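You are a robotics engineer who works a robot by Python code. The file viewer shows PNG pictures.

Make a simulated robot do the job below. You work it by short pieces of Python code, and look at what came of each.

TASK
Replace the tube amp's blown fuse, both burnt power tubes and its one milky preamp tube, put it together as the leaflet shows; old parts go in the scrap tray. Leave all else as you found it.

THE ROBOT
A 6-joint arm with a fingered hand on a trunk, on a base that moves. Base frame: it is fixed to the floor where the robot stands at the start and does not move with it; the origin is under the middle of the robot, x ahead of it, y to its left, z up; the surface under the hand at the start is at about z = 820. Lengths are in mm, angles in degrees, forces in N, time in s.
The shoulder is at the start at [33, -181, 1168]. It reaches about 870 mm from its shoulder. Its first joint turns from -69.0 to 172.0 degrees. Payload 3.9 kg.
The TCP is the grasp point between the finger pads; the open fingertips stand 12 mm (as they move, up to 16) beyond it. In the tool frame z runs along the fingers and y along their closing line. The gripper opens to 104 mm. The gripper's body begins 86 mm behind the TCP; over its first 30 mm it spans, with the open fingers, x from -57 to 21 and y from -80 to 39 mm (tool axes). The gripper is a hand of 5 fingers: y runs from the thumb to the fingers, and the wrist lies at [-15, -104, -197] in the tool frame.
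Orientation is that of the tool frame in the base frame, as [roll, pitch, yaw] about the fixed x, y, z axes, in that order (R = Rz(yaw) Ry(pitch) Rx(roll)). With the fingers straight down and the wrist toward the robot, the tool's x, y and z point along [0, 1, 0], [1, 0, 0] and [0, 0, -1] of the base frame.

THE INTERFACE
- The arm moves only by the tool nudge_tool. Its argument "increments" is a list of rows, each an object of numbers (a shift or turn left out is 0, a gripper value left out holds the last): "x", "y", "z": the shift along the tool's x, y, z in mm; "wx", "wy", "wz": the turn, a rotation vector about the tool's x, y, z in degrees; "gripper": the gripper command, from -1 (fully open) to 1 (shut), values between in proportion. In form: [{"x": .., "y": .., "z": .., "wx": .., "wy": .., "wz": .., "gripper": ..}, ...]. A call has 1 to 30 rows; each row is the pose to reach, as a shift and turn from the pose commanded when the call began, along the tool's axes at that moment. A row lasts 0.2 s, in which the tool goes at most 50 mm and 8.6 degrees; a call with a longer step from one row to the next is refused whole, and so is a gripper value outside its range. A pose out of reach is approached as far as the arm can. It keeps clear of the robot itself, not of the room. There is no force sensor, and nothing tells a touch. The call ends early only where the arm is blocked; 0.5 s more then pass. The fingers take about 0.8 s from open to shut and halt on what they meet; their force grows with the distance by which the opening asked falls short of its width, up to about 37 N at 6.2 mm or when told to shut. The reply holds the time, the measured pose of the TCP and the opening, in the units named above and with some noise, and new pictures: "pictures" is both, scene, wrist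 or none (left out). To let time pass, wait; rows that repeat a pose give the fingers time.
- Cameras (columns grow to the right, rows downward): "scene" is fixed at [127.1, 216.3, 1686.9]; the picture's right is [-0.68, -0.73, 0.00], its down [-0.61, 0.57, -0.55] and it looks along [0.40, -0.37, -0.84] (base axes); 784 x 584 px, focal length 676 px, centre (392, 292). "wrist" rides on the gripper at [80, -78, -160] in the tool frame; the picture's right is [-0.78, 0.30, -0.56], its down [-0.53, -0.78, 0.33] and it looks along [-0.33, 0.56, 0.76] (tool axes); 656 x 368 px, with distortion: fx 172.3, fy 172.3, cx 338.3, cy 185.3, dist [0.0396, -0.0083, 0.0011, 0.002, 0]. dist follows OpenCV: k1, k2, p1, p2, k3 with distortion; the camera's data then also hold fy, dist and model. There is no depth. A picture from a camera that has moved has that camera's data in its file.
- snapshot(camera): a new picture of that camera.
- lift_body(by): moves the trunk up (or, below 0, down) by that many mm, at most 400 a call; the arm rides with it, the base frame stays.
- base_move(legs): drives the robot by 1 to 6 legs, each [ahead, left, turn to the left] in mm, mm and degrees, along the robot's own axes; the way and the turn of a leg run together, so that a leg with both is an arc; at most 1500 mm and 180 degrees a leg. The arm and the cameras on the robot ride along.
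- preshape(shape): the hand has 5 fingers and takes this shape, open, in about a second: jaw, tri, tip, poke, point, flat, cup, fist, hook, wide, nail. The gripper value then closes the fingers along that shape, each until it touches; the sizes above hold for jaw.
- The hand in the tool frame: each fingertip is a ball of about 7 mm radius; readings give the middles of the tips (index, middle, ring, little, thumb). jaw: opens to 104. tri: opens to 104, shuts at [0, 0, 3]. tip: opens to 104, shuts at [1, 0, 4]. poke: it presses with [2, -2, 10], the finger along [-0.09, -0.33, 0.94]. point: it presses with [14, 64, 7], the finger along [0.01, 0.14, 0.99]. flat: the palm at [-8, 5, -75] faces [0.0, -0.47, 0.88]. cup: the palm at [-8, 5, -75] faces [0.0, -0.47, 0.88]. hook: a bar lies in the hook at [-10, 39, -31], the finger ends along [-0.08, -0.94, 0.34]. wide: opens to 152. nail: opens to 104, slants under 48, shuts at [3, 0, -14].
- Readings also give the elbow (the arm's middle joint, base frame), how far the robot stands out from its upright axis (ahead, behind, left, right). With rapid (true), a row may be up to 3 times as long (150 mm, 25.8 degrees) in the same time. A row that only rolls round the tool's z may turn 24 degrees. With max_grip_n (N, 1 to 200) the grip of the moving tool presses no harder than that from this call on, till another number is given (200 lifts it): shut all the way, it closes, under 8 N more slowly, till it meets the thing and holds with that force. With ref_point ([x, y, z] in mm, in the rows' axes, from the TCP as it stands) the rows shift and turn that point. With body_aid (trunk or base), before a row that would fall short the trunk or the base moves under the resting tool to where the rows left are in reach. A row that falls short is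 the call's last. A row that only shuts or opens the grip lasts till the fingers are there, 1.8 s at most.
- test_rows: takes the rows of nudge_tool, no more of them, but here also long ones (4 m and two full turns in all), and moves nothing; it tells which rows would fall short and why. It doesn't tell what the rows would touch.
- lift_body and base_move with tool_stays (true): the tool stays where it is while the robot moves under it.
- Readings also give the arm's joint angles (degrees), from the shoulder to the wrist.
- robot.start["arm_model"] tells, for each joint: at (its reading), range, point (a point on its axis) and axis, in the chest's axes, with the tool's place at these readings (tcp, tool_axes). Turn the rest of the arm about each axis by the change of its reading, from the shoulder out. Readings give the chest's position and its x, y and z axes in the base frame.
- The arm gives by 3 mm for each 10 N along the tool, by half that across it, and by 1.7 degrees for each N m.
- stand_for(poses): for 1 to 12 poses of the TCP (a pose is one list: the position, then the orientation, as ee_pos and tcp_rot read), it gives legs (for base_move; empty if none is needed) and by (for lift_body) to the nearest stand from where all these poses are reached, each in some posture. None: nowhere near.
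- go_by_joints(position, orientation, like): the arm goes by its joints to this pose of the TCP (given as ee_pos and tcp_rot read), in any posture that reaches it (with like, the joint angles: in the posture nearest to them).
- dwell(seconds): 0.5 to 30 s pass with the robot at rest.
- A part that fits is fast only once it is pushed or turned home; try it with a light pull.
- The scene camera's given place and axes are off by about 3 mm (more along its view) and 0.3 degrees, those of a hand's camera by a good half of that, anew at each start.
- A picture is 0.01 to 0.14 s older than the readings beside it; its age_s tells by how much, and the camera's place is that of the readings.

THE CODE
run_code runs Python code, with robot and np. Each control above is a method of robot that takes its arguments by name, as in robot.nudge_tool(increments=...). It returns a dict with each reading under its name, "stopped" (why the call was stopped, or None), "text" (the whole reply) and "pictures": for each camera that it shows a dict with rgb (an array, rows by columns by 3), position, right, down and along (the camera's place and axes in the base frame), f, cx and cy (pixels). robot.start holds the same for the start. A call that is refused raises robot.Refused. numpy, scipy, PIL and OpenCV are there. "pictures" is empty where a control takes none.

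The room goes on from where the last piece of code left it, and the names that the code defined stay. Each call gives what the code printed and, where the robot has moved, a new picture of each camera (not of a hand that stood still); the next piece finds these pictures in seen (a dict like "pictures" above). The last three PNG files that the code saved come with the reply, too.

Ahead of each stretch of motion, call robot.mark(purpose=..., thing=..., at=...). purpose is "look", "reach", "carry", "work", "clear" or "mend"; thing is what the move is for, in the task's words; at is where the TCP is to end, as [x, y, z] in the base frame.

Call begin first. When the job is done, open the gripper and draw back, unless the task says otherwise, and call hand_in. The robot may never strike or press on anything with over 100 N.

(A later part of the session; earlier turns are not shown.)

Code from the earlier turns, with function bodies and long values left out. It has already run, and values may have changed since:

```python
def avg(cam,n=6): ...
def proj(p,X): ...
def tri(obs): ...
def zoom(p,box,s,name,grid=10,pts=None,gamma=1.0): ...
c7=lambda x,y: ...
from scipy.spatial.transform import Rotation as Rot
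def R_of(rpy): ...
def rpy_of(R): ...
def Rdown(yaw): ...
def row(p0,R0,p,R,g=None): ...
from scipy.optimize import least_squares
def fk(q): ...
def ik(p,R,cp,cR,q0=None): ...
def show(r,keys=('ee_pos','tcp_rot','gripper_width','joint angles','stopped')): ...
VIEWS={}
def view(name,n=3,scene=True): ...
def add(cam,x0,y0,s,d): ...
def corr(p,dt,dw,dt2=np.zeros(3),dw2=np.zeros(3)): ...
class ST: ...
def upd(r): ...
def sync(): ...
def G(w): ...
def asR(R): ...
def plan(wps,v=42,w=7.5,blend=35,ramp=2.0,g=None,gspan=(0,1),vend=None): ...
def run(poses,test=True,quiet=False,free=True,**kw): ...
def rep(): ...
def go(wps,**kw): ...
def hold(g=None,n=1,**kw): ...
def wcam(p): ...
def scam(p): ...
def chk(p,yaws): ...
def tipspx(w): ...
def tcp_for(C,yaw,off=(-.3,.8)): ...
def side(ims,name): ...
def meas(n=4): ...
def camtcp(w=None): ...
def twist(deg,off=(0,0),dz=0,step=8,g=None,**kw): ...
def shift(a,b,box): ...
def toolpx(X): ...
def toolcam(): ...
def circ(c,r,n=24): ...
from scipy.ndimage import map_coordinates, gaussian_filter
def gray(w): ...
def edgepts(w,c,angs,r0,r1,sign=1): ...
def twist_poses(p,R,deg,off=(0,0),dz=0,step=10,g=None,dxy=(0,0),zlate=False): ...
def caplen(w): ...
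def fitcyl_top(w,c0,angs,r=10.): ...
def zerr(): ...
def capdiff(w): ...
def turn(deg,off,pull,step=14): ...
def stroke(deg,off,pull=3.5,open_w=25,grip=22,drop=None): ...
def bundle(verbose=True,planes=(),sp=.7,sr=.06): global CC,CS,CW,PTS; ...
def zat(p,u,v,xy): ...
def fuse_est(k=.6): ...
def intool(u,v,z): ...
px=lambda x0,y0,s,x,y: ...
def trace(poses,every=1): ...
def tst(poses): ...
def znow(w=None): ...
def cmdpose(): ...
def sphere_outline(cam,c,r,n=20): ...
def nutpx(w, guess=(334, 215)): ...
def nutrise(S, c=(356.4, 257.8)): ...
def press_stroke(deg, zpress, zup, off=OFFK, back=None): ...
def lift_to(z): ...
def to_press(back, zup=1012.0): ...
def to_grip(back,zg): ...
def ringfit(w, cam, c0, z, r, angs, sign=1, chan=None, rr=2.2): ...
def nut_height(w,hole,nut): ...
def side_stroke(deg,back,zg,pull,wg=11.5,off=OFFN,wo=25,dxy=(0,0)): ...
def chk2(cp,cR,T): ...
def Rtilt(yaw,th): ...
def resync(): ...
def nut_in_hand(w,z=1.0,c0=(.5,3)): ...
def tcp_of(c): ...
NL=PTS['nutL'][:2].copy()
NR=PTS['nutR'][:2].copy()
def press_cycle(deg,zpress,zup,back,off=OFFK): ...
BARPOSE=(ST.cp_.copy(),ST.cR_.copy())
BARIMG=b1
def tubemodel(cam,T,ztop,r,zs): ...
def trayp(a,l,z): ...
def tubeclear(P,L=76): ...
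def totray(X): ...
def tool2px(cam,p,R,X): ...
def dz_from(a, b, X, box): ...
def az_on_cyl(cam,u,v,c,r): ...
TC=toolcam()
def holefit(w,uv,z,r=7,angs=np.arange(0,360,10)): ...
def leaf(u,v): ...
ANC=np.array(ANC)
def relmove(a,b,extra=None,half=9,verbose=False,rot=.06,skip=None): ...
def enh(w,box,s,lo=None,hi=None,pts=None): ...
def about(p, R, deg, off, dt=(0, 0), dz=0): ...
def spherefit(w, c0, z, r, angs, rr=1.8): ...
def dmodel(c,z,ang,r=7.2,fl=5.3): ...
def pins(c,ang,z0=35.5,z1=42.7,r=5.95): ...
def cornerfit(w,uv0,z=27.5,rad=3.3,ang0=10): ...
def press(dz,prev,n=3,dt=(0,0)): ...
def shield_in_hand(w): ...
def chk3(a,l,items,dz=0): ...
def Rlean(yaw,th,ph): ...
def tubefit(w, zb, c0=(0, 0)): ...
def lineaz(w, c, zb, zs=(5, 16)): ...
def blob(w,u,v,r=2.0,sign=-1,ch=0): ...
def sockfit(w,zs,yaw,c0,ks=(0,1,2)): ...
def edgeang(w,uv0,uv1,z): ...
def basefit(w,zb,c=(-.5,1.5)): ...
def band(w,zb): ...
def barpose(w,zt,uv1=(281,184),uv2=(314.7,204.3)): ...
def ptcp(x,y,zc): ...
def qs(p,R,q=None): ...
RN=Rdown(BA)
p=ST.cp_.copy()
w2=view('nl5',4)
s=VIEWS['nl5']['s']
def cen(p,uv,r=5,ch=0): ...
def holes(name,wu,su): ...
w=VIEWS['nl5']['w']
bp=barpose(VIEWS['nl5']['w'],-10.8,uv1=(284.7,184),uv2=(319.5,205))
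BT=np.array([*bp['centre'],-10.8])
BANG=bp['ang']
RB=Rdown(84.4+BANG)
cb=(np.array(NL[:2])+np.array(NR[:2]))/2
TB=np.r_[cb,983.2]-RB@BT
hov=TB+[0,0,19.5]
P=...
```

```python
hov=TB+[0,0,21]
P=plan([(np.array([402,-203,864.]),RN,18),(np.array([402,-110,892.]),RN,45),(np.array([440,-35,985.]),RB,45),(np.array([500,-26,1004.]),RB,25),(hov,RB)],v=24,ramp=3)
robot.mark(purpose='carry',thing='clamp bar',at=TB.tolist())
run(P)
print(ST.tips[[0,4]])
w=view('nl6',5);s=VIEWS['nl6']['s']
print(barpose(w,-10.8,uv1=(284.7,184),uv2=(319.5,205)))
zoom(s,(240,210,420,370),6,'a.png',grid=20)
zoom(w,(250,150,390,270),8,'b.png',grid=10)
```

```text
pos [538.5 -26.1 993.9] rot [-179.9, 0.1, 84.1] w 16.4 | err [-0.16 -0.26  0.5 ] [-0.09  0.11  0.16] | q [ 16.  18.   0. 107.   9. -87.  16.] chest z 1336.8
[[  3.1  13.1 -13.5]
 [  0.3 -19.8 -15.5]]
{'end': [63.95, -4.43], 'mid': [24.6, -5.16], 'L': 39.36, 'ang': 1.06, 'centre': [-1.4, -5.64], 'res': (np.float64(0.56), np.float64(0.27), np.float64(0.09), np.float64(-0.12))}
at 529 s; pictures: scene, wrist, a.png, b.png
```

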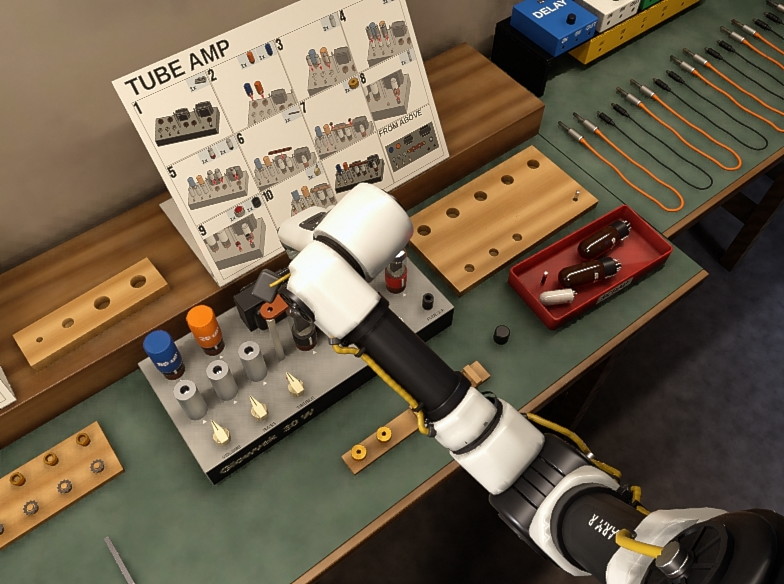

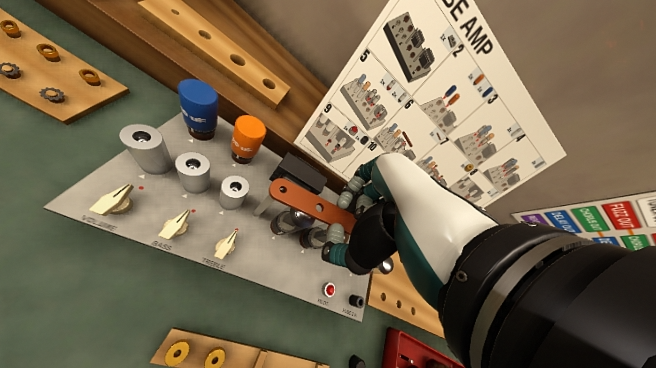

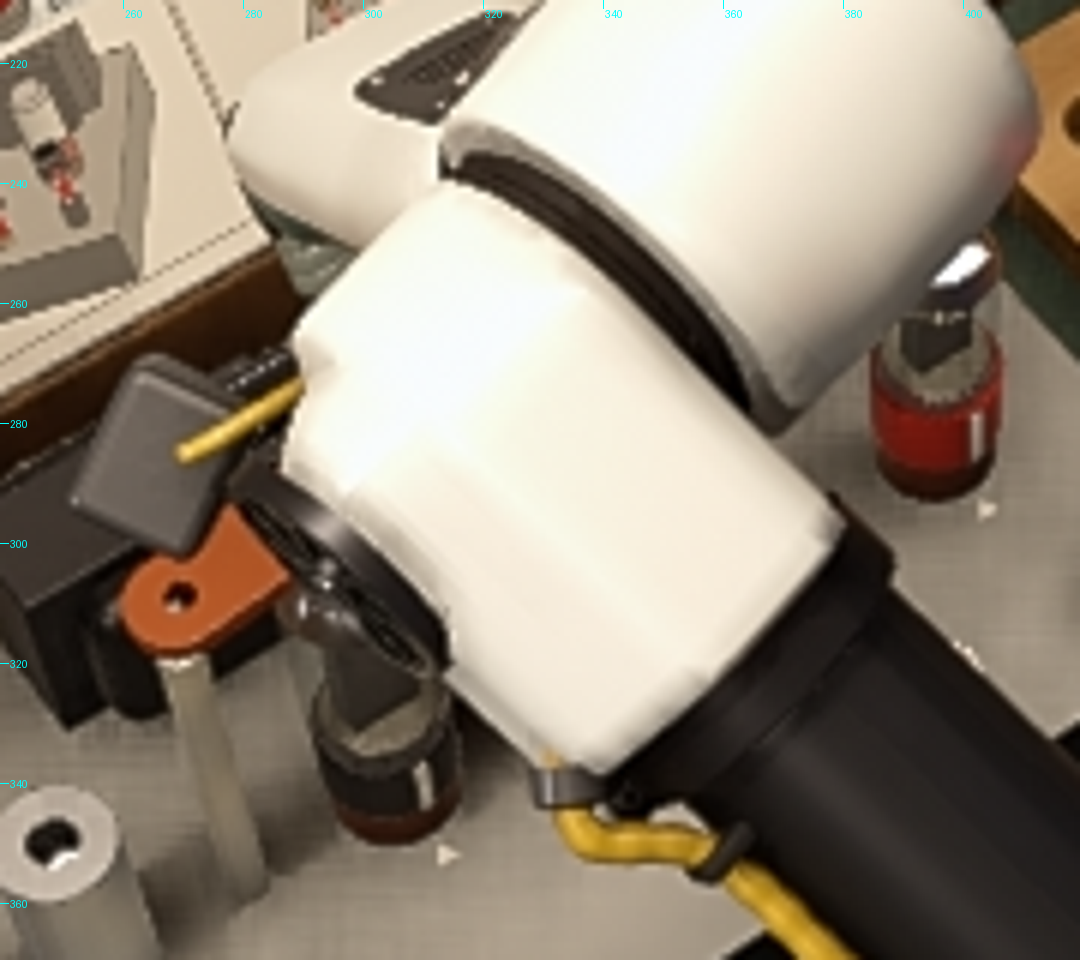

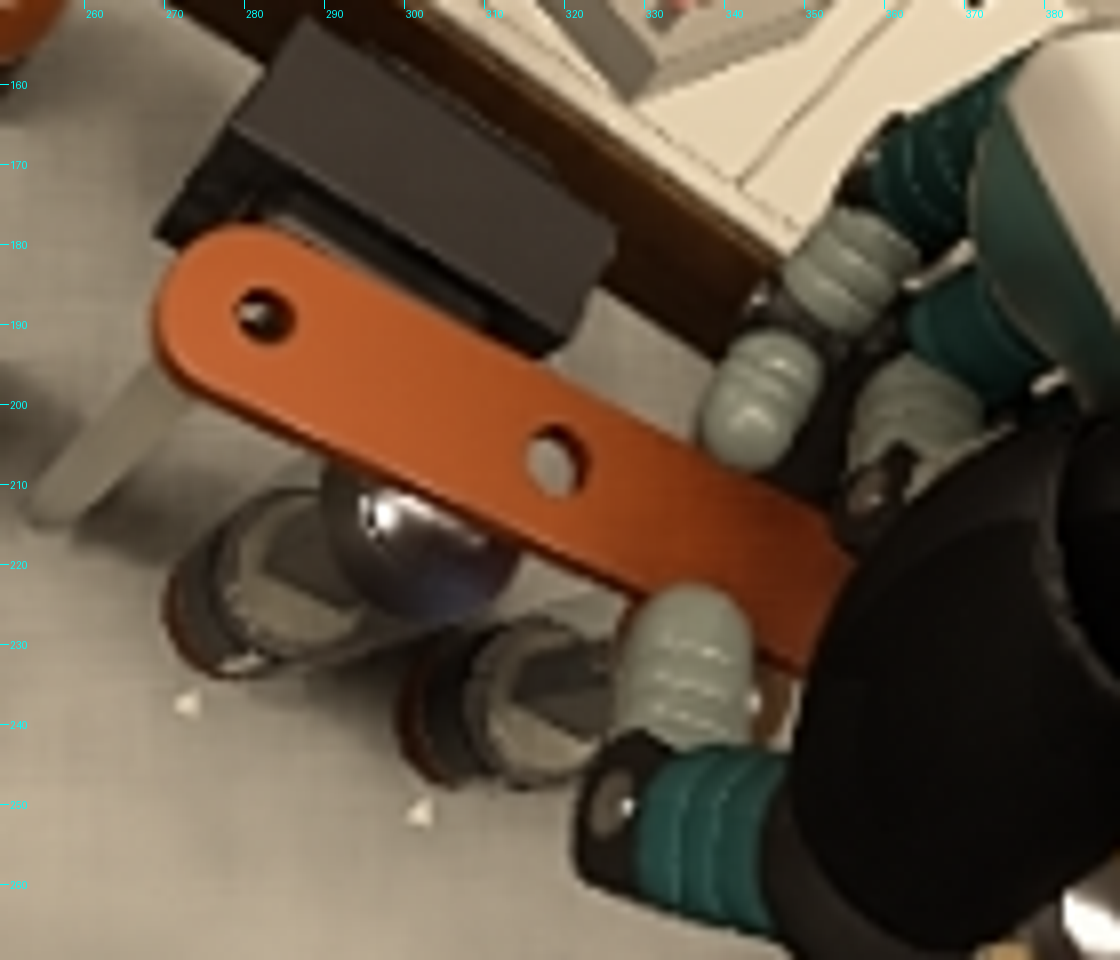

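```python
def barmodel(W=23.,Lh=65.8,Le=78.):
    pts=[];nr=[];lab=[]
    r=W/2
    for x in np.arange(14,Le-r,2.5): pts.append((x,r));nr.append((0,1));lab.append(0)
    for x in np.arange(16,Le-r,2.5): pts.append((x,-r));nr.append((0,-1));lab.append(1)
    for a in np.radians(np.arange(-85,90,10)): pts.append((Le-r+r*np.cos(a),r*np.sin(a)));nr.append((np.cos(a),np.sin(a)));lab.append(2)
    for a in np.radians(np.arange(0,360,20)):
        pts.append((Lh+3.3*np.cos(a),3.3*np.sin(a)));nr.append((-np.cos(a),-np.sin(a)));lab.append(3)
        pts.append((26+4.3*np.cos(a),4.3*np.sin(a)));nr.append((-np.cos(a),-np.sin(a)));lab.append(4)
    return np.c_[np.array(pts),np.zeros(len(pts))],np.c_[np.array(nr),np.zeros(len(pts))],np.array(lab)
BM,BN,BL=barmodel()
def bT(q): return Rot.from_euler('ZYX',q[3:6],degrees=True).as_matrix()
def baredges(w,q,cam=None):
    cam=TC if cam is None else cam
    f=w['rgb'].astype(float);ch=f[...,0]-f[...,2]
    R=bT(q);ts=np.arange(-1.8,1.8,.05);U=[]
    for p,n in zip(BM,BN):
        P=proj(cam,(p+ts[:,None]*n)@R.T+q[:3]);v=gaussian_filter(map_coordinates(ch,[P[:,1],P[:,0]],order=3),4)
        g=-np.gradient(v);k=np.argmax(g[3:-3])+3;U.append(P[k])
    return np.array(U)
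def barres(q,U,cam=None):
    cam=TC if cam is None else cam
    R=bT(q);A=proj(cam,BM@R.T+q[:3]);t=np.cross([0,0,1],BN);B=proj(cam,(BM+.1*t)@R.T+q[:3]);C=proj(cam,(BM+.1*BN)@R.T+q[:3])
    T=B-A;N=np.c_[T[:,1],-T[:,0]];N/=np.linalg.norm(N,axis=1)[:,None];N*=np.sign(((C-A)*N).sum(1))[:,None]
    return ((U-A)*N).sum(1)
def barfit(w,q0,prior,bias=0,fix=None):
    q=np.array(q0,float)
    for it in range(3):
        U=baredges(w,q)
        s=least_squares(lambda x:np.r_[(barres(x,U)-bias)/.12,prior(x)],q,loss='soft_l1');q=s.x
    return q,barres(q,U),s
w3=VIEWS['nl3']['w']
q3,r3,_=barfit(w3,[-1.4,-.7,-10.8,.6,0,0],lambda x:[(x[2]+10.8)/.01,x[4]/.01,x[5]/.01]);print(q3.round(2),[round(np.median(r3[BL==k]),2) for k in range(5)],r3.std())
w4=VIEWS['nl4']['w']
q4,r4,_=barfit(w4,[-1,-5,-10.8,-1,0,0],lambda x:[(x[2]+10.8)/.01,x[4]/.01,x[5]/.01]);print(q4.round(2),[round(np.median(r4[BL==k]),2) for k in range(5)],r4.std())
BIAS=(r3+r4)/2
for nm,q0 in (('nl4',q4),('nl5',[-1,-2.9,-10.8,-.5,0,0]),('nl6',[-1,-3,-10.8,-5,0,0])):
    q,r,s=barfit(VIEWS[nm]['w'],q0,lambda x:[(x[2]+10.8)/.4,x[5]/3],bias=BIAS)
    cov=np.linalg.inv(s.jac.T@s.jac)
    print(nm,q.round(2),np.sqrt(np.diag(cov)).round(2),(r-BIAS).std().round(2),'end hole',(bT(q)@[65.8,0,0]+q[:3]).round(1))
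```

```text
[ -1.9  -0.1 -10.8   0.3  -0.    0. ] [np.float64(-0.5), np.float64(-0.26), np.float64(-0.04), np.float64(0.22), np.float64(0.15)] 0.3006449559727464
[ -1.6  -5.4 -10.8  -2.   -0.    0. ] [np.float64(-0.46), np.float64(-0.45), np.float64(-0.1), np.float64(0.26), np.float64(0.15)] 0.3381763991748256
nl4 [ -1.6  -5.3 -10.7  -1.9  -0.3   0.1] [0.  0.1 0.2 0.2 0.5 0.3] 0.08 end hole [ 64.1  -7.4 -10.3]
nl5 [ -1.4  -2.7 -10.8   0.4  -2.5  -0. ] [0.1 0.2 0.3 0.3 0.5 0.4] 0.26 end hole [64.3 -2.2 -7.9]
nl6 [ -2.   -2.8 -10.5  -3.5  -3.3   1.1] [0.1 0.2 0.3 0.3 0.5 0.4] 0.18 end hole [63.5 -6.8 -6.7]
at 529 s; pictures: none, as the robot has not moved
```

```python
print(type(BARIMG), BARIMG.keys() if isinstance(BARIMG,dict) else '')
pB,RBi=camtcp(BARIMG);print(pB,Rot.from_matrix(RBi).as_euler('xyz',degrees=True))
zoom(BARIMG,(250,150,390,270),8,'b.png',grid=10)
w=VIEWS['nl6']['w']
m=relmove(BARIMG,w,rot=.3,verbose=True,skip=(255,165,400,260));print(m, camtcp(w)[0]-pB)
print(len(ANC),ANC[:60].round(0).tolist())
```

```text
<class 'dict'> dict_keys(['position', 'right', 'down', 'along', 'f', 'cx', 'cy', 'fy', 'dist', 'model', 'age_s', 'rgb'])
[535.9 -27.4 982.4] [-180.    -0.1   84.4]
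28 pts rms 0.5216860941700189
[ 3.8  1.2 11.8 -0.2 -0.1 -0.4] [ 3.6  0.5 11.9]
51 [[555.0, 166.0, 936.0], [546.0, 77.0, 936.0], [624.0, 157.0, 953.0], [618.0, 97.0, 953.0], [468.0, -165.0, 895.0], [378.0, 1.0, 842.0], [382.0, 43.0, 842.0], [377.0, -229.0, 840.0], [598.0, 99.0, 873.0], [531.0, 124.0, 874.0], [527.0, 79.0, 874.0], [503.0, -152.0, 874.0], [518.0, 2.0, 873.0], [513.0, -50.0, 874.0], [480.0, 205.0, 872.0], [441.0, -191.0, 874.0], [467.0, -234.0, 838.0], [438.0, -531.0, 838.0], [588.0, -275.0, 838.0], [576.0, -395.0, 838.0], [565.0, -514.0, 838.0], [488.0, -276.0, 838.0], [478.0, -375.0, 838.0], [369.0, 62.0, 828.0], [399.0, 59.0, 828.0], [595.0, -29.0, 929.0], [602.0, 46.0, 929.0], [577.0, -182.0, 942.0], [586.0, -88.0, 943.0], [501.0, 163.0, 890.0], [496.0, 109.0, 890.0], [492.0, 53.0, 890.0], [472.0, -110.0, 884.0], [480.0, 166.0, 874.0], [475.0, 112.0, 874.0], [470.0, 55.0, 874.0], [452.0, -105.0, 874.0], [448.0, -163.0, 874.0], [536.0, 168.0, 874.0], [606.0, 159.0, 874.0], [638.0, 297.0, 843.0], [642.0, 339.0, 843.0], [646.0, 384.0, 843.0], [594.0, 301.0, 841.0], [598.0, 344.0, 841.0], [602.0, 389.0, 841.0], [652.0, 271.0, 835.0], [570.0, 280.0, 835.0], [514.0, 340.0, 823.0], [514.0, -149.0, 955.0], [513.0, -148.0, 897.0]]
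at 529 s; pictures: b.png
```

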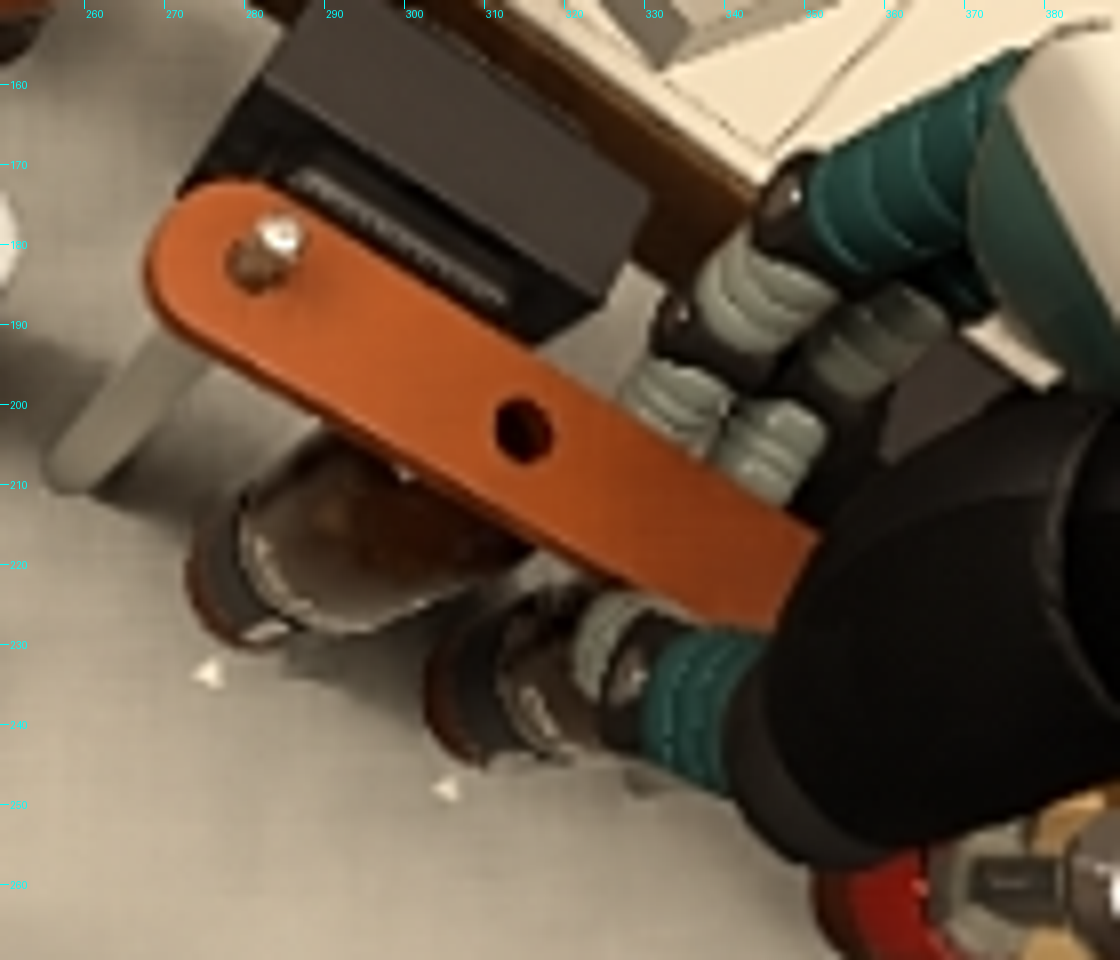

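```python
def barfit2(w,q0,prior,use):
    q=np.array(q0,float)
    for it in range(3):
        U=baredges(w,q)
        s=least_squares(lambda x:np.r_[((barres(x,U)-BIAS)/.12)[use],prior(x)],q,loss='soft_l1');q=s.x
    return q,(barres(q,U)-BIAS),s
useB=(BL!=3)&~((BL==0)&(BM[:,0]>58))&~((BL==0)&(BM[:,0]<22))
qB,rB,_=barfit2(BARIMG,[0,0,-.8,0,0,0],lambda x:[(x[2]+.8)/.01,x[4]/.01,x[5]/.01],useB);print(qB.round(2),rB[useB].std())
qBf,rB,_=barfit2(BARIMG,qB,lambda x:[(x[2]+.8)/.4,x[5]/3],useB);print('free',qBf.round(2),rB[useB].std())
SB=lambda x:pB+RBi@(bT(qB)@np.array([x,0,0])+qB[:3])
print('seated holes',SB(65.8).round(2),SB(-65.8).round(2))
def barworld(w,q0=None,use=None):
    m=relmove(BARIMG,w,rot=.3,skip=(255,165,400,260))
    p=pB+m[:3];R=Rot.from_rotvec(m[3:],degrees=True).as_matrix()@RBi
    q,r,s=barfit2(w,q0,lambda x:[(x[2]+10.8)/.4,x[5]/3],np.ones(len(BL),bool) if use is None else use)
    H=[p+R@(bT(q)@np.array([x,0,0])+q[:3]) for x in (65.8,-65.8)]
    return q,p,R,H
w=VIEWS['nl6']['w']
for use in (None,BL!=3,BL<3):
    q6,p6,R6,H=barworld(w,[-2,-2.8,-10.5,-3.5,-3.3,1],use);print(q6.round(2),[h.round(2) for h in H])
c6=dict(TC)
st=R6.T@(np.r_[SB(65.8)[:2],993.1]-p6);print('stud top in tool',st.round(1),proj(TC,st))
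print('stud top in BARIMG',proj(TC,RBi.T@(np.r_[SB(65.8)[:2],993.1]-pB)))
q6,p6,R6,H=barworld(w,[-2,-2.8,-10.5,-3.5,-3.3,1])
im=enh(w,(262,170,330,222),14,pts=np.r_[proj(TC,BM@bT(q6).T+q6[:3]),np.atleast_2d(proj(TC,st))]);im.save('b.png')
```

```text
[ 1.1  0.8 -0.8 -0.1  0.  -0. ] 0.3709122895617905
free [ 1.   0.6 -1.   0.2 -0.2 -1.9] 0.37367825724305487
seated holes [543.1  39.1 983.3] [530.5 -91.9 983.1]
[ -2.   -2.9 -10.6  -3.5  -3.3   1.2] [array([ 539.5,   37.7, 1000.8]), array([ 533.8,  -93.6, 1008.8])]
[ -2.2  -2.6 -10.   -3.7  -2.6   1. ] [array([ 539.4,   37.6, 1001.1]), array([ 534.3,  -93.8, 1007.4])]
[ -2.2  -2.9 -10.7  -4.1  -2.    2. ] [array([ 538.7,   37.7, 1002.6]), array([ 534.5,  -93.8, 1007.4])]
stud top in tool [65.3 -3.4  1. ] [280.4 187.9]
stud top in BARIMG [284.7 179.7]
at 529 s; pictures: b.png
```

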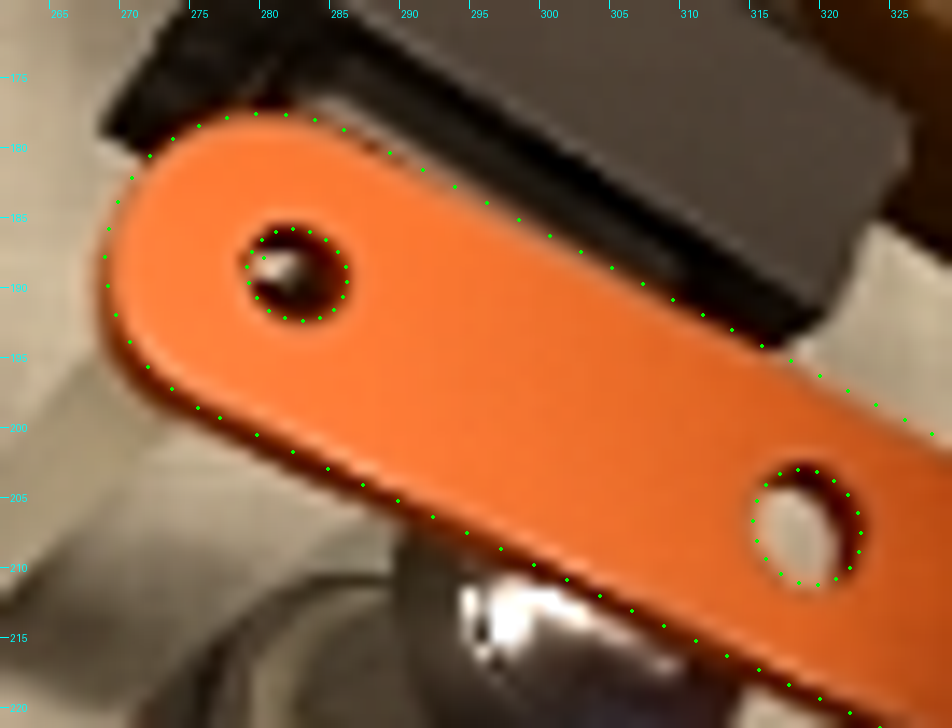

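```python
TL,TR=SB(65.8),SB(-65.8)
def bar_target(H,p,R,zL,zR):
    # rigid move of the hand that brings the holes H to over the studs at heights zL,zR
    a=H[0]-H[1];L=np.linalg.norm(a);a/=L
    b=np.r_[(TL-TR)[:2],zL-zR];b/=np.linalg.norm(b)
    ax=np.cross(a,b);dR=Rot.from_rotvec(ax/np.linalg.norm(ax)*np.arcsin(np.linalg.norm(ax))).as_matrix()
    c0=(H[0]+H[1])/2;c1=np.r_[((TL+TR)/2)[:2],(zL+zR)/2]
    pn=c1+dR@(p-c0)
    return ST.cp_+(pn-p),dR@ST.cR_
Hm=[np.array([539.4,37.7,1001.2]),np.array([534.1,-93.7,1008.0])]
pt,Rt=bar_target(Hm,p6,R6,999.0,1001.5);print(pt,Rot.from_matrix(Rt).as_euler('xyz',degrees=True),pt-ST.cp_)
robot.mark(purpose='carry',thing='clamp bar',at=TB.tolist())
go([(pt,Rt)],v=3,w=1.5,ramp=1)
w=view('nl7',6)
for use in (None,BL!=3,BL<3):
    q7,p7,R7,H=barworld(w,q6,use);print(q7.round(2),[h.round(2) for h in H])
q7,p7,R7,H=barworld(w,q6)
st=R7.T@(np.r_[TL[:2],993.1]-p7)
im=enh(w,(262,170,350,242),11,pts=np.r_[proj(TC,BM@bT(q7).T+q7[:3]),np.atleast_2d(proj(TC,st))]);im.save('b.png')
zoom(VIEWS['nl7']['s'],(240,270,320,350),12,'a.png',grid=10)
print(ST.tips[[0,4]])
```

```text
[538.9 -24.1 989.1] [-180.    -1.9   80.8] [ 0.2  1.7 -4.3]
pos [538.8 -23.7 988.6] rot [-180.0, -1.8, 81.0] w 16.3 | err [-0.06  0.4  -0.52] [-0.08  0.    0.23] | q [ 16.  18.   0. 107.   9. -86.  20.] chest z 1336.8
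[ -2.2  -2.7 -10.1  -3.6  -2.1   0.3] [array([542.2,  39.4, 999.5]), array([ 530.2,  -91.7, 1000. ])]
[ -2.1  -3.  -10.7  -3.   -3.3   0. ] [array([542.6,  39.4, 998.6]), array([ 529.2,  -91.5, 1002. ])]
[ -2.2  -3.  -10.8  -3.5  -2.4   0.7] [array([542.1,  39.4, 999.8]), array([ 529.8,  -91.6, 1001. ])]
[[  3.1  13.1 -13.5]
 [  0.3 -19.8 -15.5]]
at 531 s; pictures: scene, wrist, b.png, a.png
```

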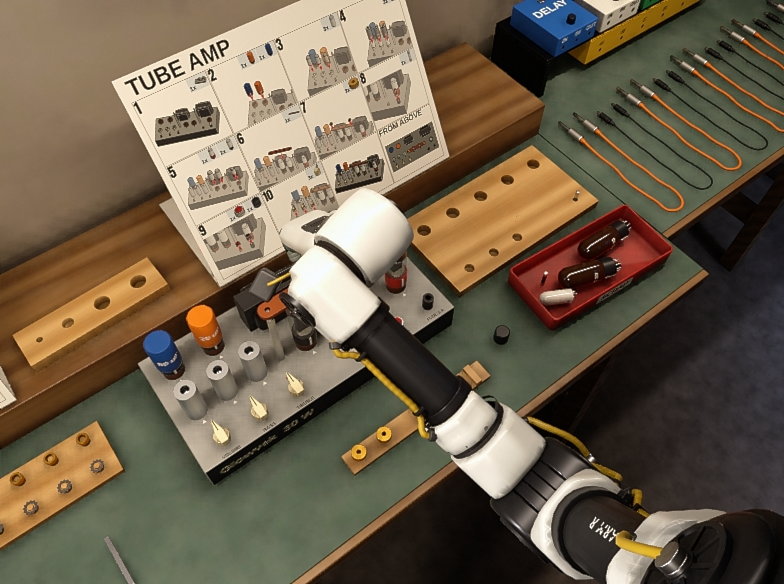

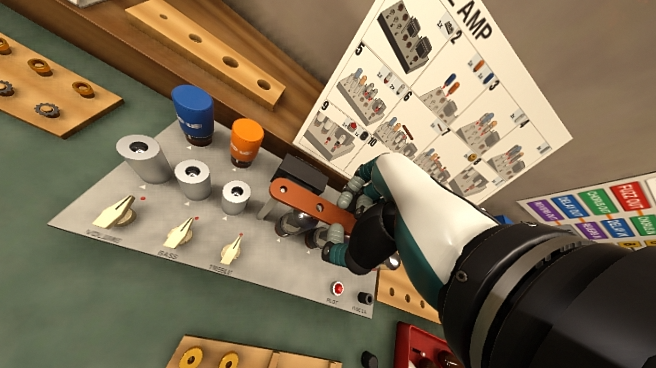

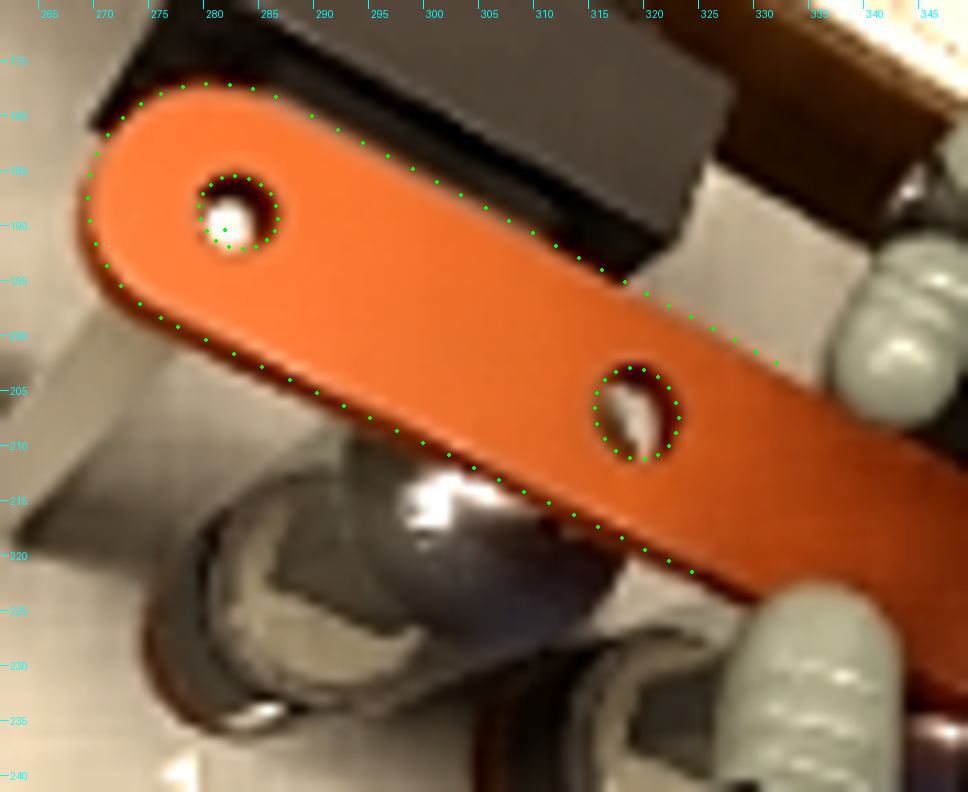

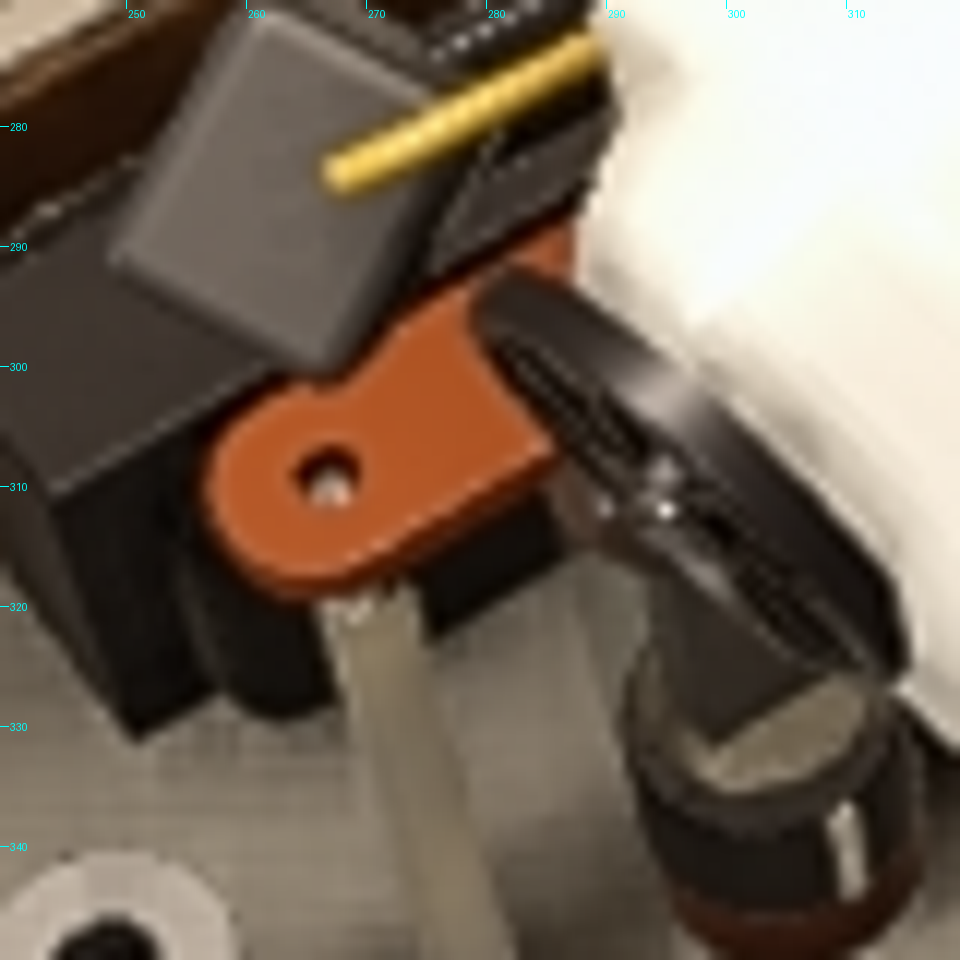

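```python
p=ST.cp_.copy()
run([(p+[.6,-.3,-.8],ST.cR_,None),(p+[.7,-.3,-3],ST.cR_,None),(p+[.7,-.3,-5.5],ST.cR_,None),(p+[.7,-.3,-8],ST.cR_,None)])
w=view('nl8',6)
for use in (BL!=3,BL<3):
    q8,p8,R8,H=barworld(w,q7,use);print(q8.round(2),[h.round(2) for h in H])
q8,p8,R8,H=barworld(w,q7,BL!=3)
st=R8.T@(np.r_[TL[:2],993.1]-p8)
im=enh(w,(262,170,350,242),11,pts=np.r_[proj(TC,BM@bT(q8).T+q8[:3]),np.atleast_2d(proj(TC,st))]);im.save('b.png')
print(ST.tips[[0,4]],p8-p7,shift(VIEWS['nl7']['w'],w,(308,198,330,216)))
```

```text
pos [539.4 -23.6 981.4] rot [-180.0, -1.8, 81.1] w 15.6 | err [-0.16  0.8   0.28] [-0.08  0.    0.33] | q [ 15.  18.   0. 106.   8. -85.  20.] chest z 1336.8
[-1.9 -3.5 -9.9 -2.3 -9.1 -4.9] [array([543.5,  39.2, 983.5]), array([ 528.7,  -90.5, 1000.1])]
[ -1.9  -4.1 -10.9  -2.2  -8.8  -4. ] [array([543. ,  39.3, 984.8]), array([ 528. ,  -90.5, 1000.8])]
[[  3.1  13.1 -13.5]
 [  1.2 -19.8 -13.4]] [ 0.7  0.1 -7.8] [-2.0899999141693115, 1.4900000095367432]
at 532 s; pictures: scene, wrist, b.png
```

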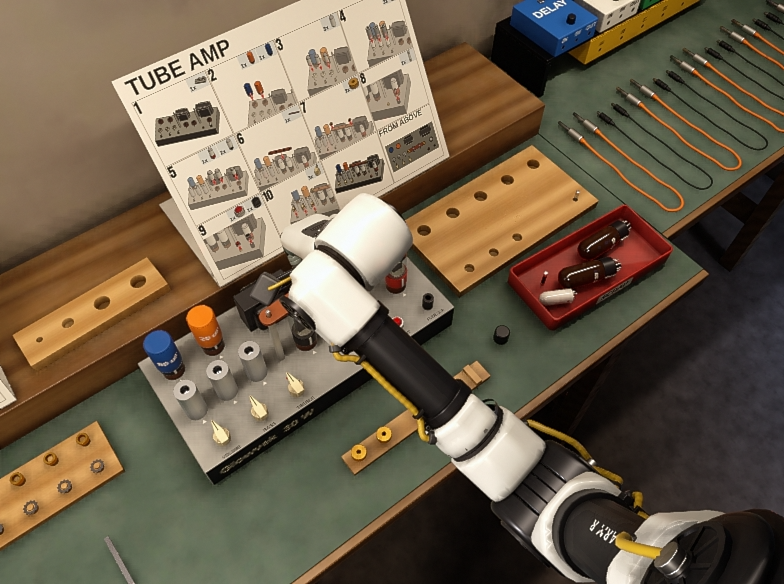

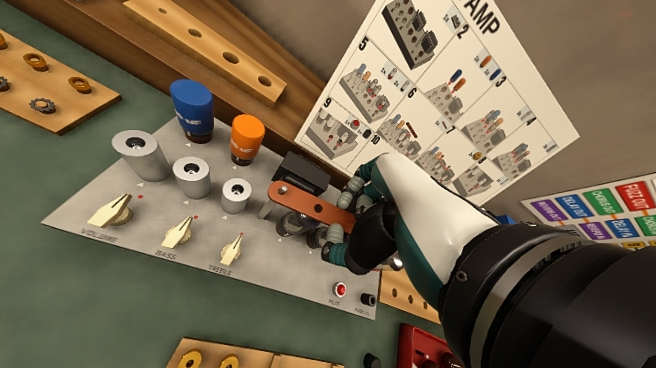

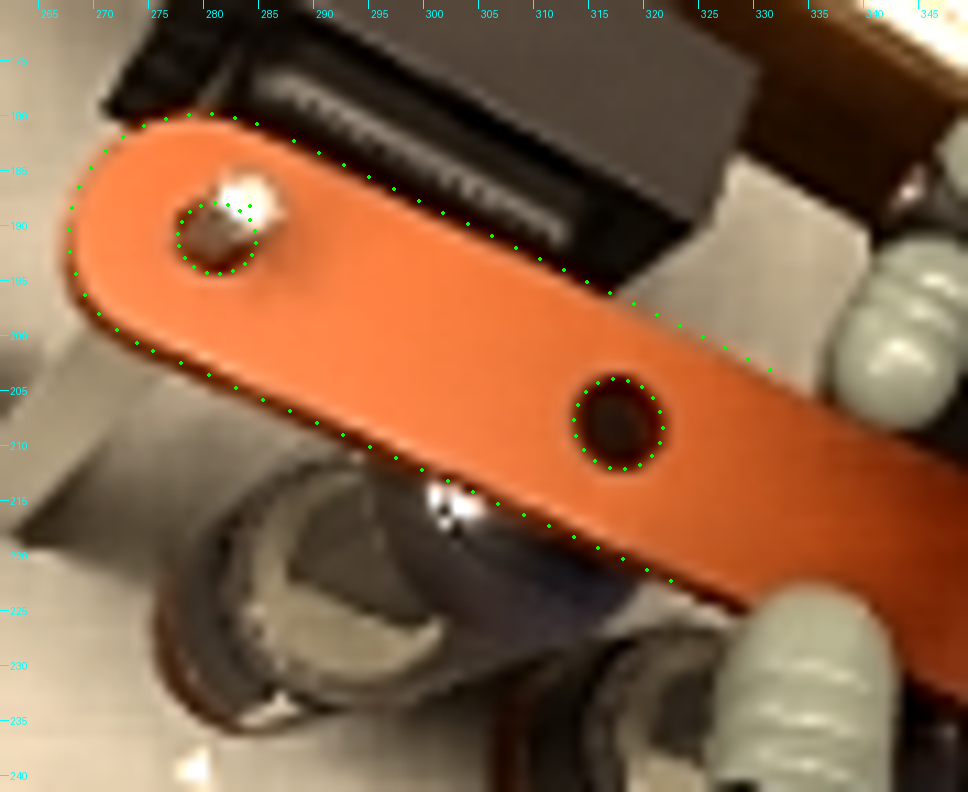

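```python
def handworld(w):
    m=relmove(BARIMG,w,rot=.3,skip=(255,165,400,260))
    return pB+m[:3],Rot.from_rotvec(m[3:],degrees=True).as_matrix()@RBi
useS=(BL!=3)&~((BL==0)&(BM[:,0]>60))
def barcon(w,q0,zR=None):
    p,R=handworld(w)
    Hh=lambda x,s:p+R@(bT(x)@np.array([s,0,0])+x[:3])
    def pr(x):
        o=[(x[2]+10.6)/.6,(x[5]+1)/3,*((Hh(x,65.8)[:2]-TL[:2])/.5)]
        if zR: o.append((Hh(x,-65.8)[2]-zR)/.3)
        return o
    q,r,s=barfit2(w,q0,pr,useS)
    return q,[Hh(q,65.8).round(2),Hh(q,-65.8).round(2)],r[useS].std().round(3)
w=avg('wrist',12)
for zR in (None,997.7,996.5): print(barcon(w,q8,zR))
print(TL,TR,handworld(w)[0],Rot.from_matrix(handworld(w)[1]).as_euler('xyz',degrees=True))
for k in ('NL','NR','T1','T2'):
    print(k,PTS.get(k) if isinstance(PTS,dict) else '')
print(list(PTS.keys()) if isinstance(PTS,dict) else type(PTS))
zoom(w,(300,190,420,300),9,'b.png',grid=10,gamma=.6)
s=avg('scene',8);zoom(s,(240,200,420,370),6,'a.png',grid=20)
```

```text
(array([-2. , -3.2, -9.1, -2.6, -8.2, -5.1]), [array([543.4,  39.2, 983.7]), array([529.4, -90.8, 998.3])], np.float64(0.163))
(array([-2.1, -3.1, -8.9, -2.8, -7.9, -5.1]), [array([543.4,  39.2, 983.8]), array([529.6, -90.9, 997.7])], np.float64(0.16))
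(array([-2.2, -2.9, -8.4, -3. , -7.3, -5. ]), [array([543.3,  39.2, 984. ]), array([530.1, -91.1, 996.5])], np.float64(0.159))
[543.1  39.1 983.3] [530.5 -91.9 983.1] [540. -24. 982.] [179.8  -1.8  81.2]
NL None
NR None
T1 None
T2 None
['bBL', 'bBR', 'bFL', 'bFR', 'cBR', 'cBRb', 'cFL', 'cFR', 'cFRb', 'captop', 'fhTop', 'fusehole', 'fusetop', 'h1', 'h3', 'h5', 'hole1', 'hole2', 'leafBR', 'mO', 'mP2', 'mP3', 'mR', 'mT1', 'mT2', 'nutL', 'nutR', 'oldfuse', 'pinL', 'pinR', 's1', 's3', 'sh2', 'sh3', 'stBL', 'stBR', 'stFL', 'stFR', 'tr1tb', 'tr1tf', 'tr1tl', 'tr2b', 'tr2f', 'tr2tf', 'tr2tl']
at 532 s; pictures: b.png, a.png
```

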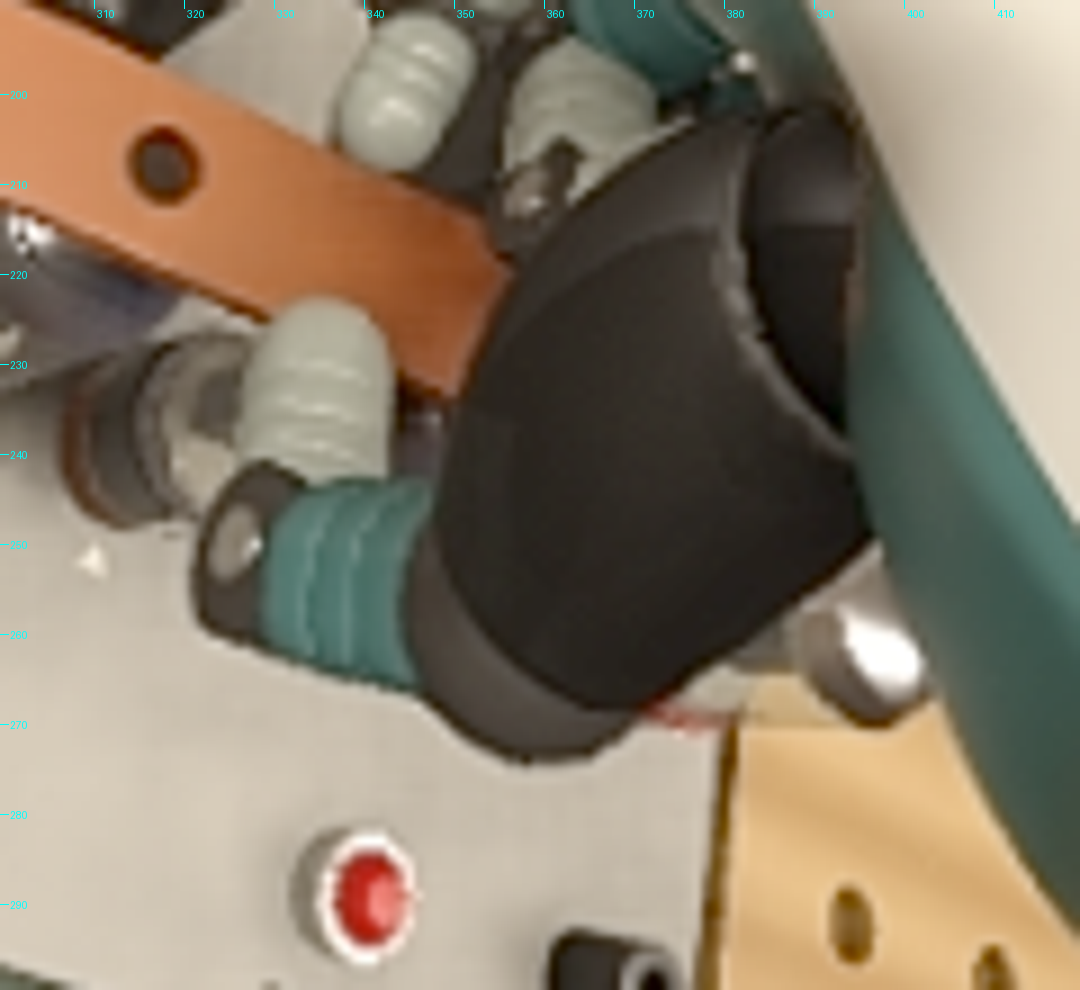

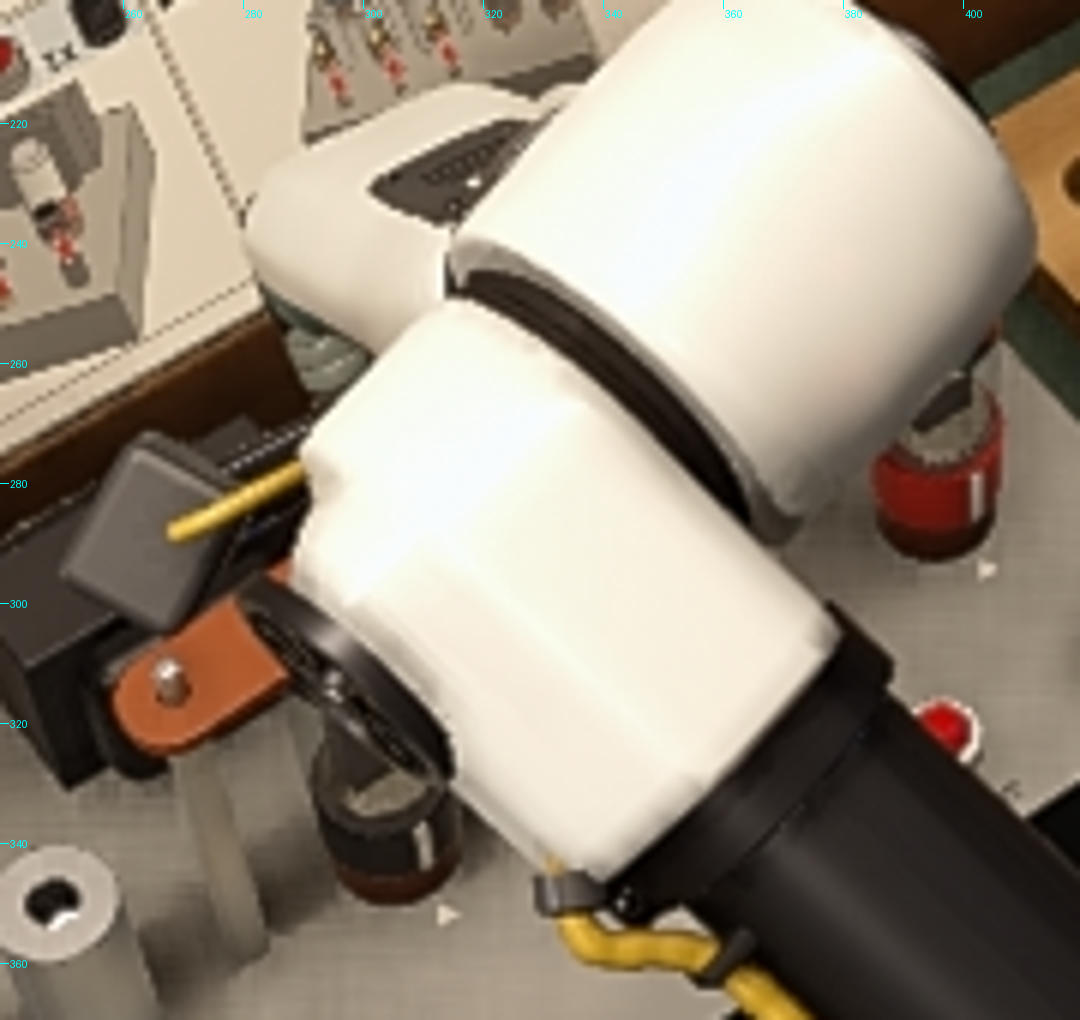

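```python
p=ST.cp_.copy()
robot.mark(purpose='work',thing='clamp bar',at=(p+[1.1,-.7,-1.2]).tolist())
run([(p+d,ST.cR_,None) for d in np.array([[.4,-.4,-.3],[.8,-.6,-.7],[1.1,-.7,-1.2]])])
w=view('nl9',8)
q9,H,e=barcon(w,q8);print(q9,H,e);print(barcon(w,q9,997.7),handworld(w)[0])
im=enh(w,(262,170,350,242),11,pts=proj(TC,BM@bT(q9).T+q9[:3]));im.save('b.png')
print(ST.tips[[0,4]])
```

```text
pos [540.6 -22.6 979.9] rot [-180.0, -1.8, 81.1] w 15.5 | err [-0.06  2.5  -0.02] [-0.08  0.    0.33] | q [ 15.  18.   0. 106.   8. -84.  20.] chest z 1336.8
[-2.2 -3.  -8.7 -3.1 -5.8 -6.2] [array([543.4,  38.9, 984. ]), array([530.5, -91.8, 993. ])] 0.186
(array([ -1.9,  -3.8, -10.4,  -2. ,  -8.3,  -6.7]), [array([543.9,  38.8, 982.8]), array([528.4, -91. , 997.5])], np.float64(0.197)) [540.3 -24.5 979.9]
[[  3.1  13.1 -13.5]
 [  1.2 -19.8 -13.4]]
at 533 s; pictures: scene, wrist, b.png
```

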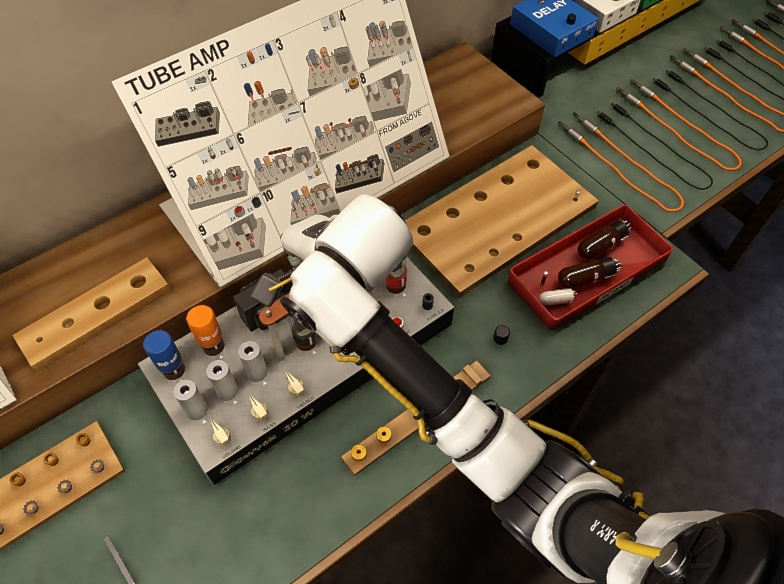

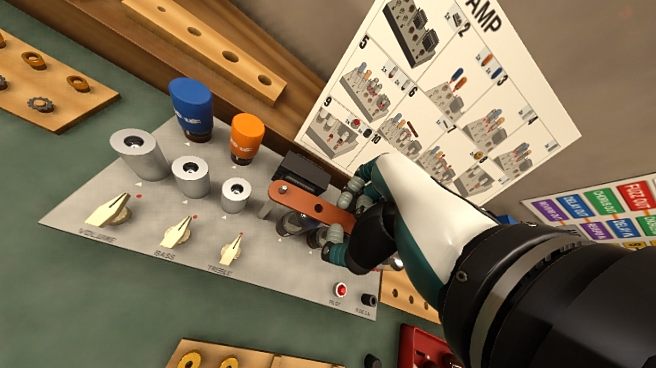

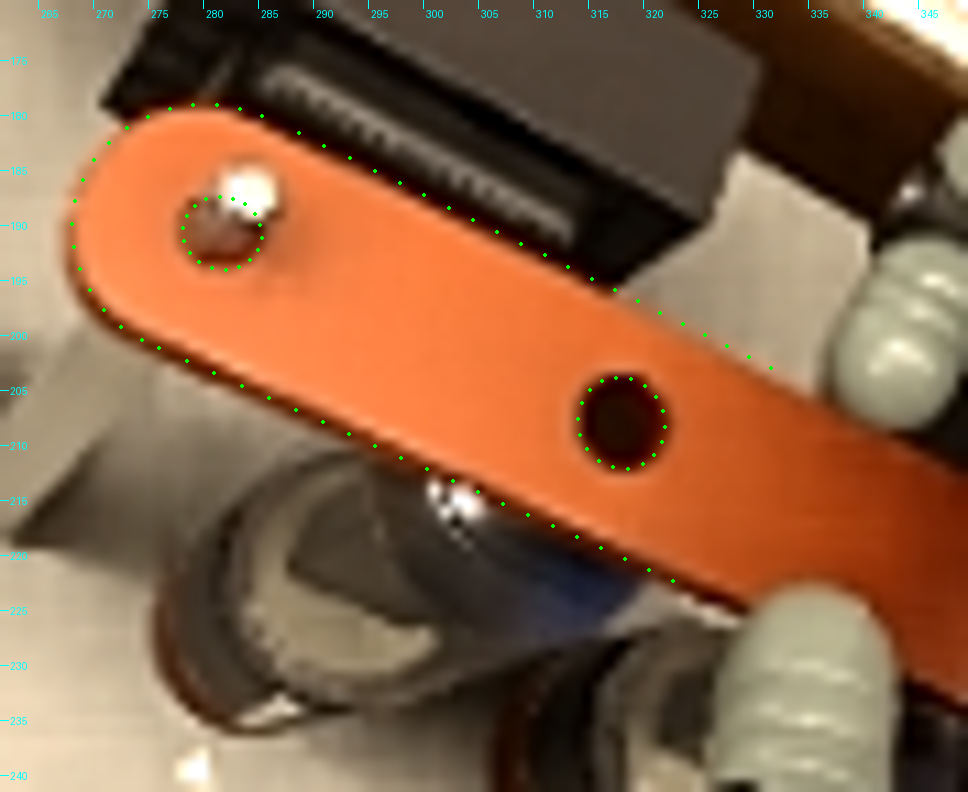

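```python
p=ST.cp_.copy()
robot.mark(purpose='work',thing='clamp bar',at=(p+[0,0,-5]).tolist())
run([(p+d,ST.cR_,None) for d in np.array([[-.1,0,-1.5],[-.2,0,-3.5],[-.2,0,-5.2]])])
w=view('nl10',8)
q10,H,e=barcon(w,q9);print(q10,H,e,handworld(w)[0])
im=enh(w,(262,170,350,242),11,pts=proj(TC,BM@bT(q10).T+q10[:3]));im.save('b.png')
print(ST.tips[[0,4]])
```

```text
pos [539.7 -23.9 974.9] rot [-180.0, -1.8, 81.1] w 15.5 | err [-0.76  1.2   0.18] [-0.08  0.    0.33] | q [ 15.  18.   0. 105.   8. -84.  20.] chest z 1336.8
[-2.2 -3.8 -9.7 -2.9 -2.6 -5.3] [array([543.4,  39.1, 984.4]), array([529.9, -91.8, 986.3])] 0.169 [540.7 -24.5 975.7]
[[  3.1  13.1 -13.5]
 [  1.2 -19.8 -13.4]]
at 534 s; pictures: scene, wrist, b.png
```

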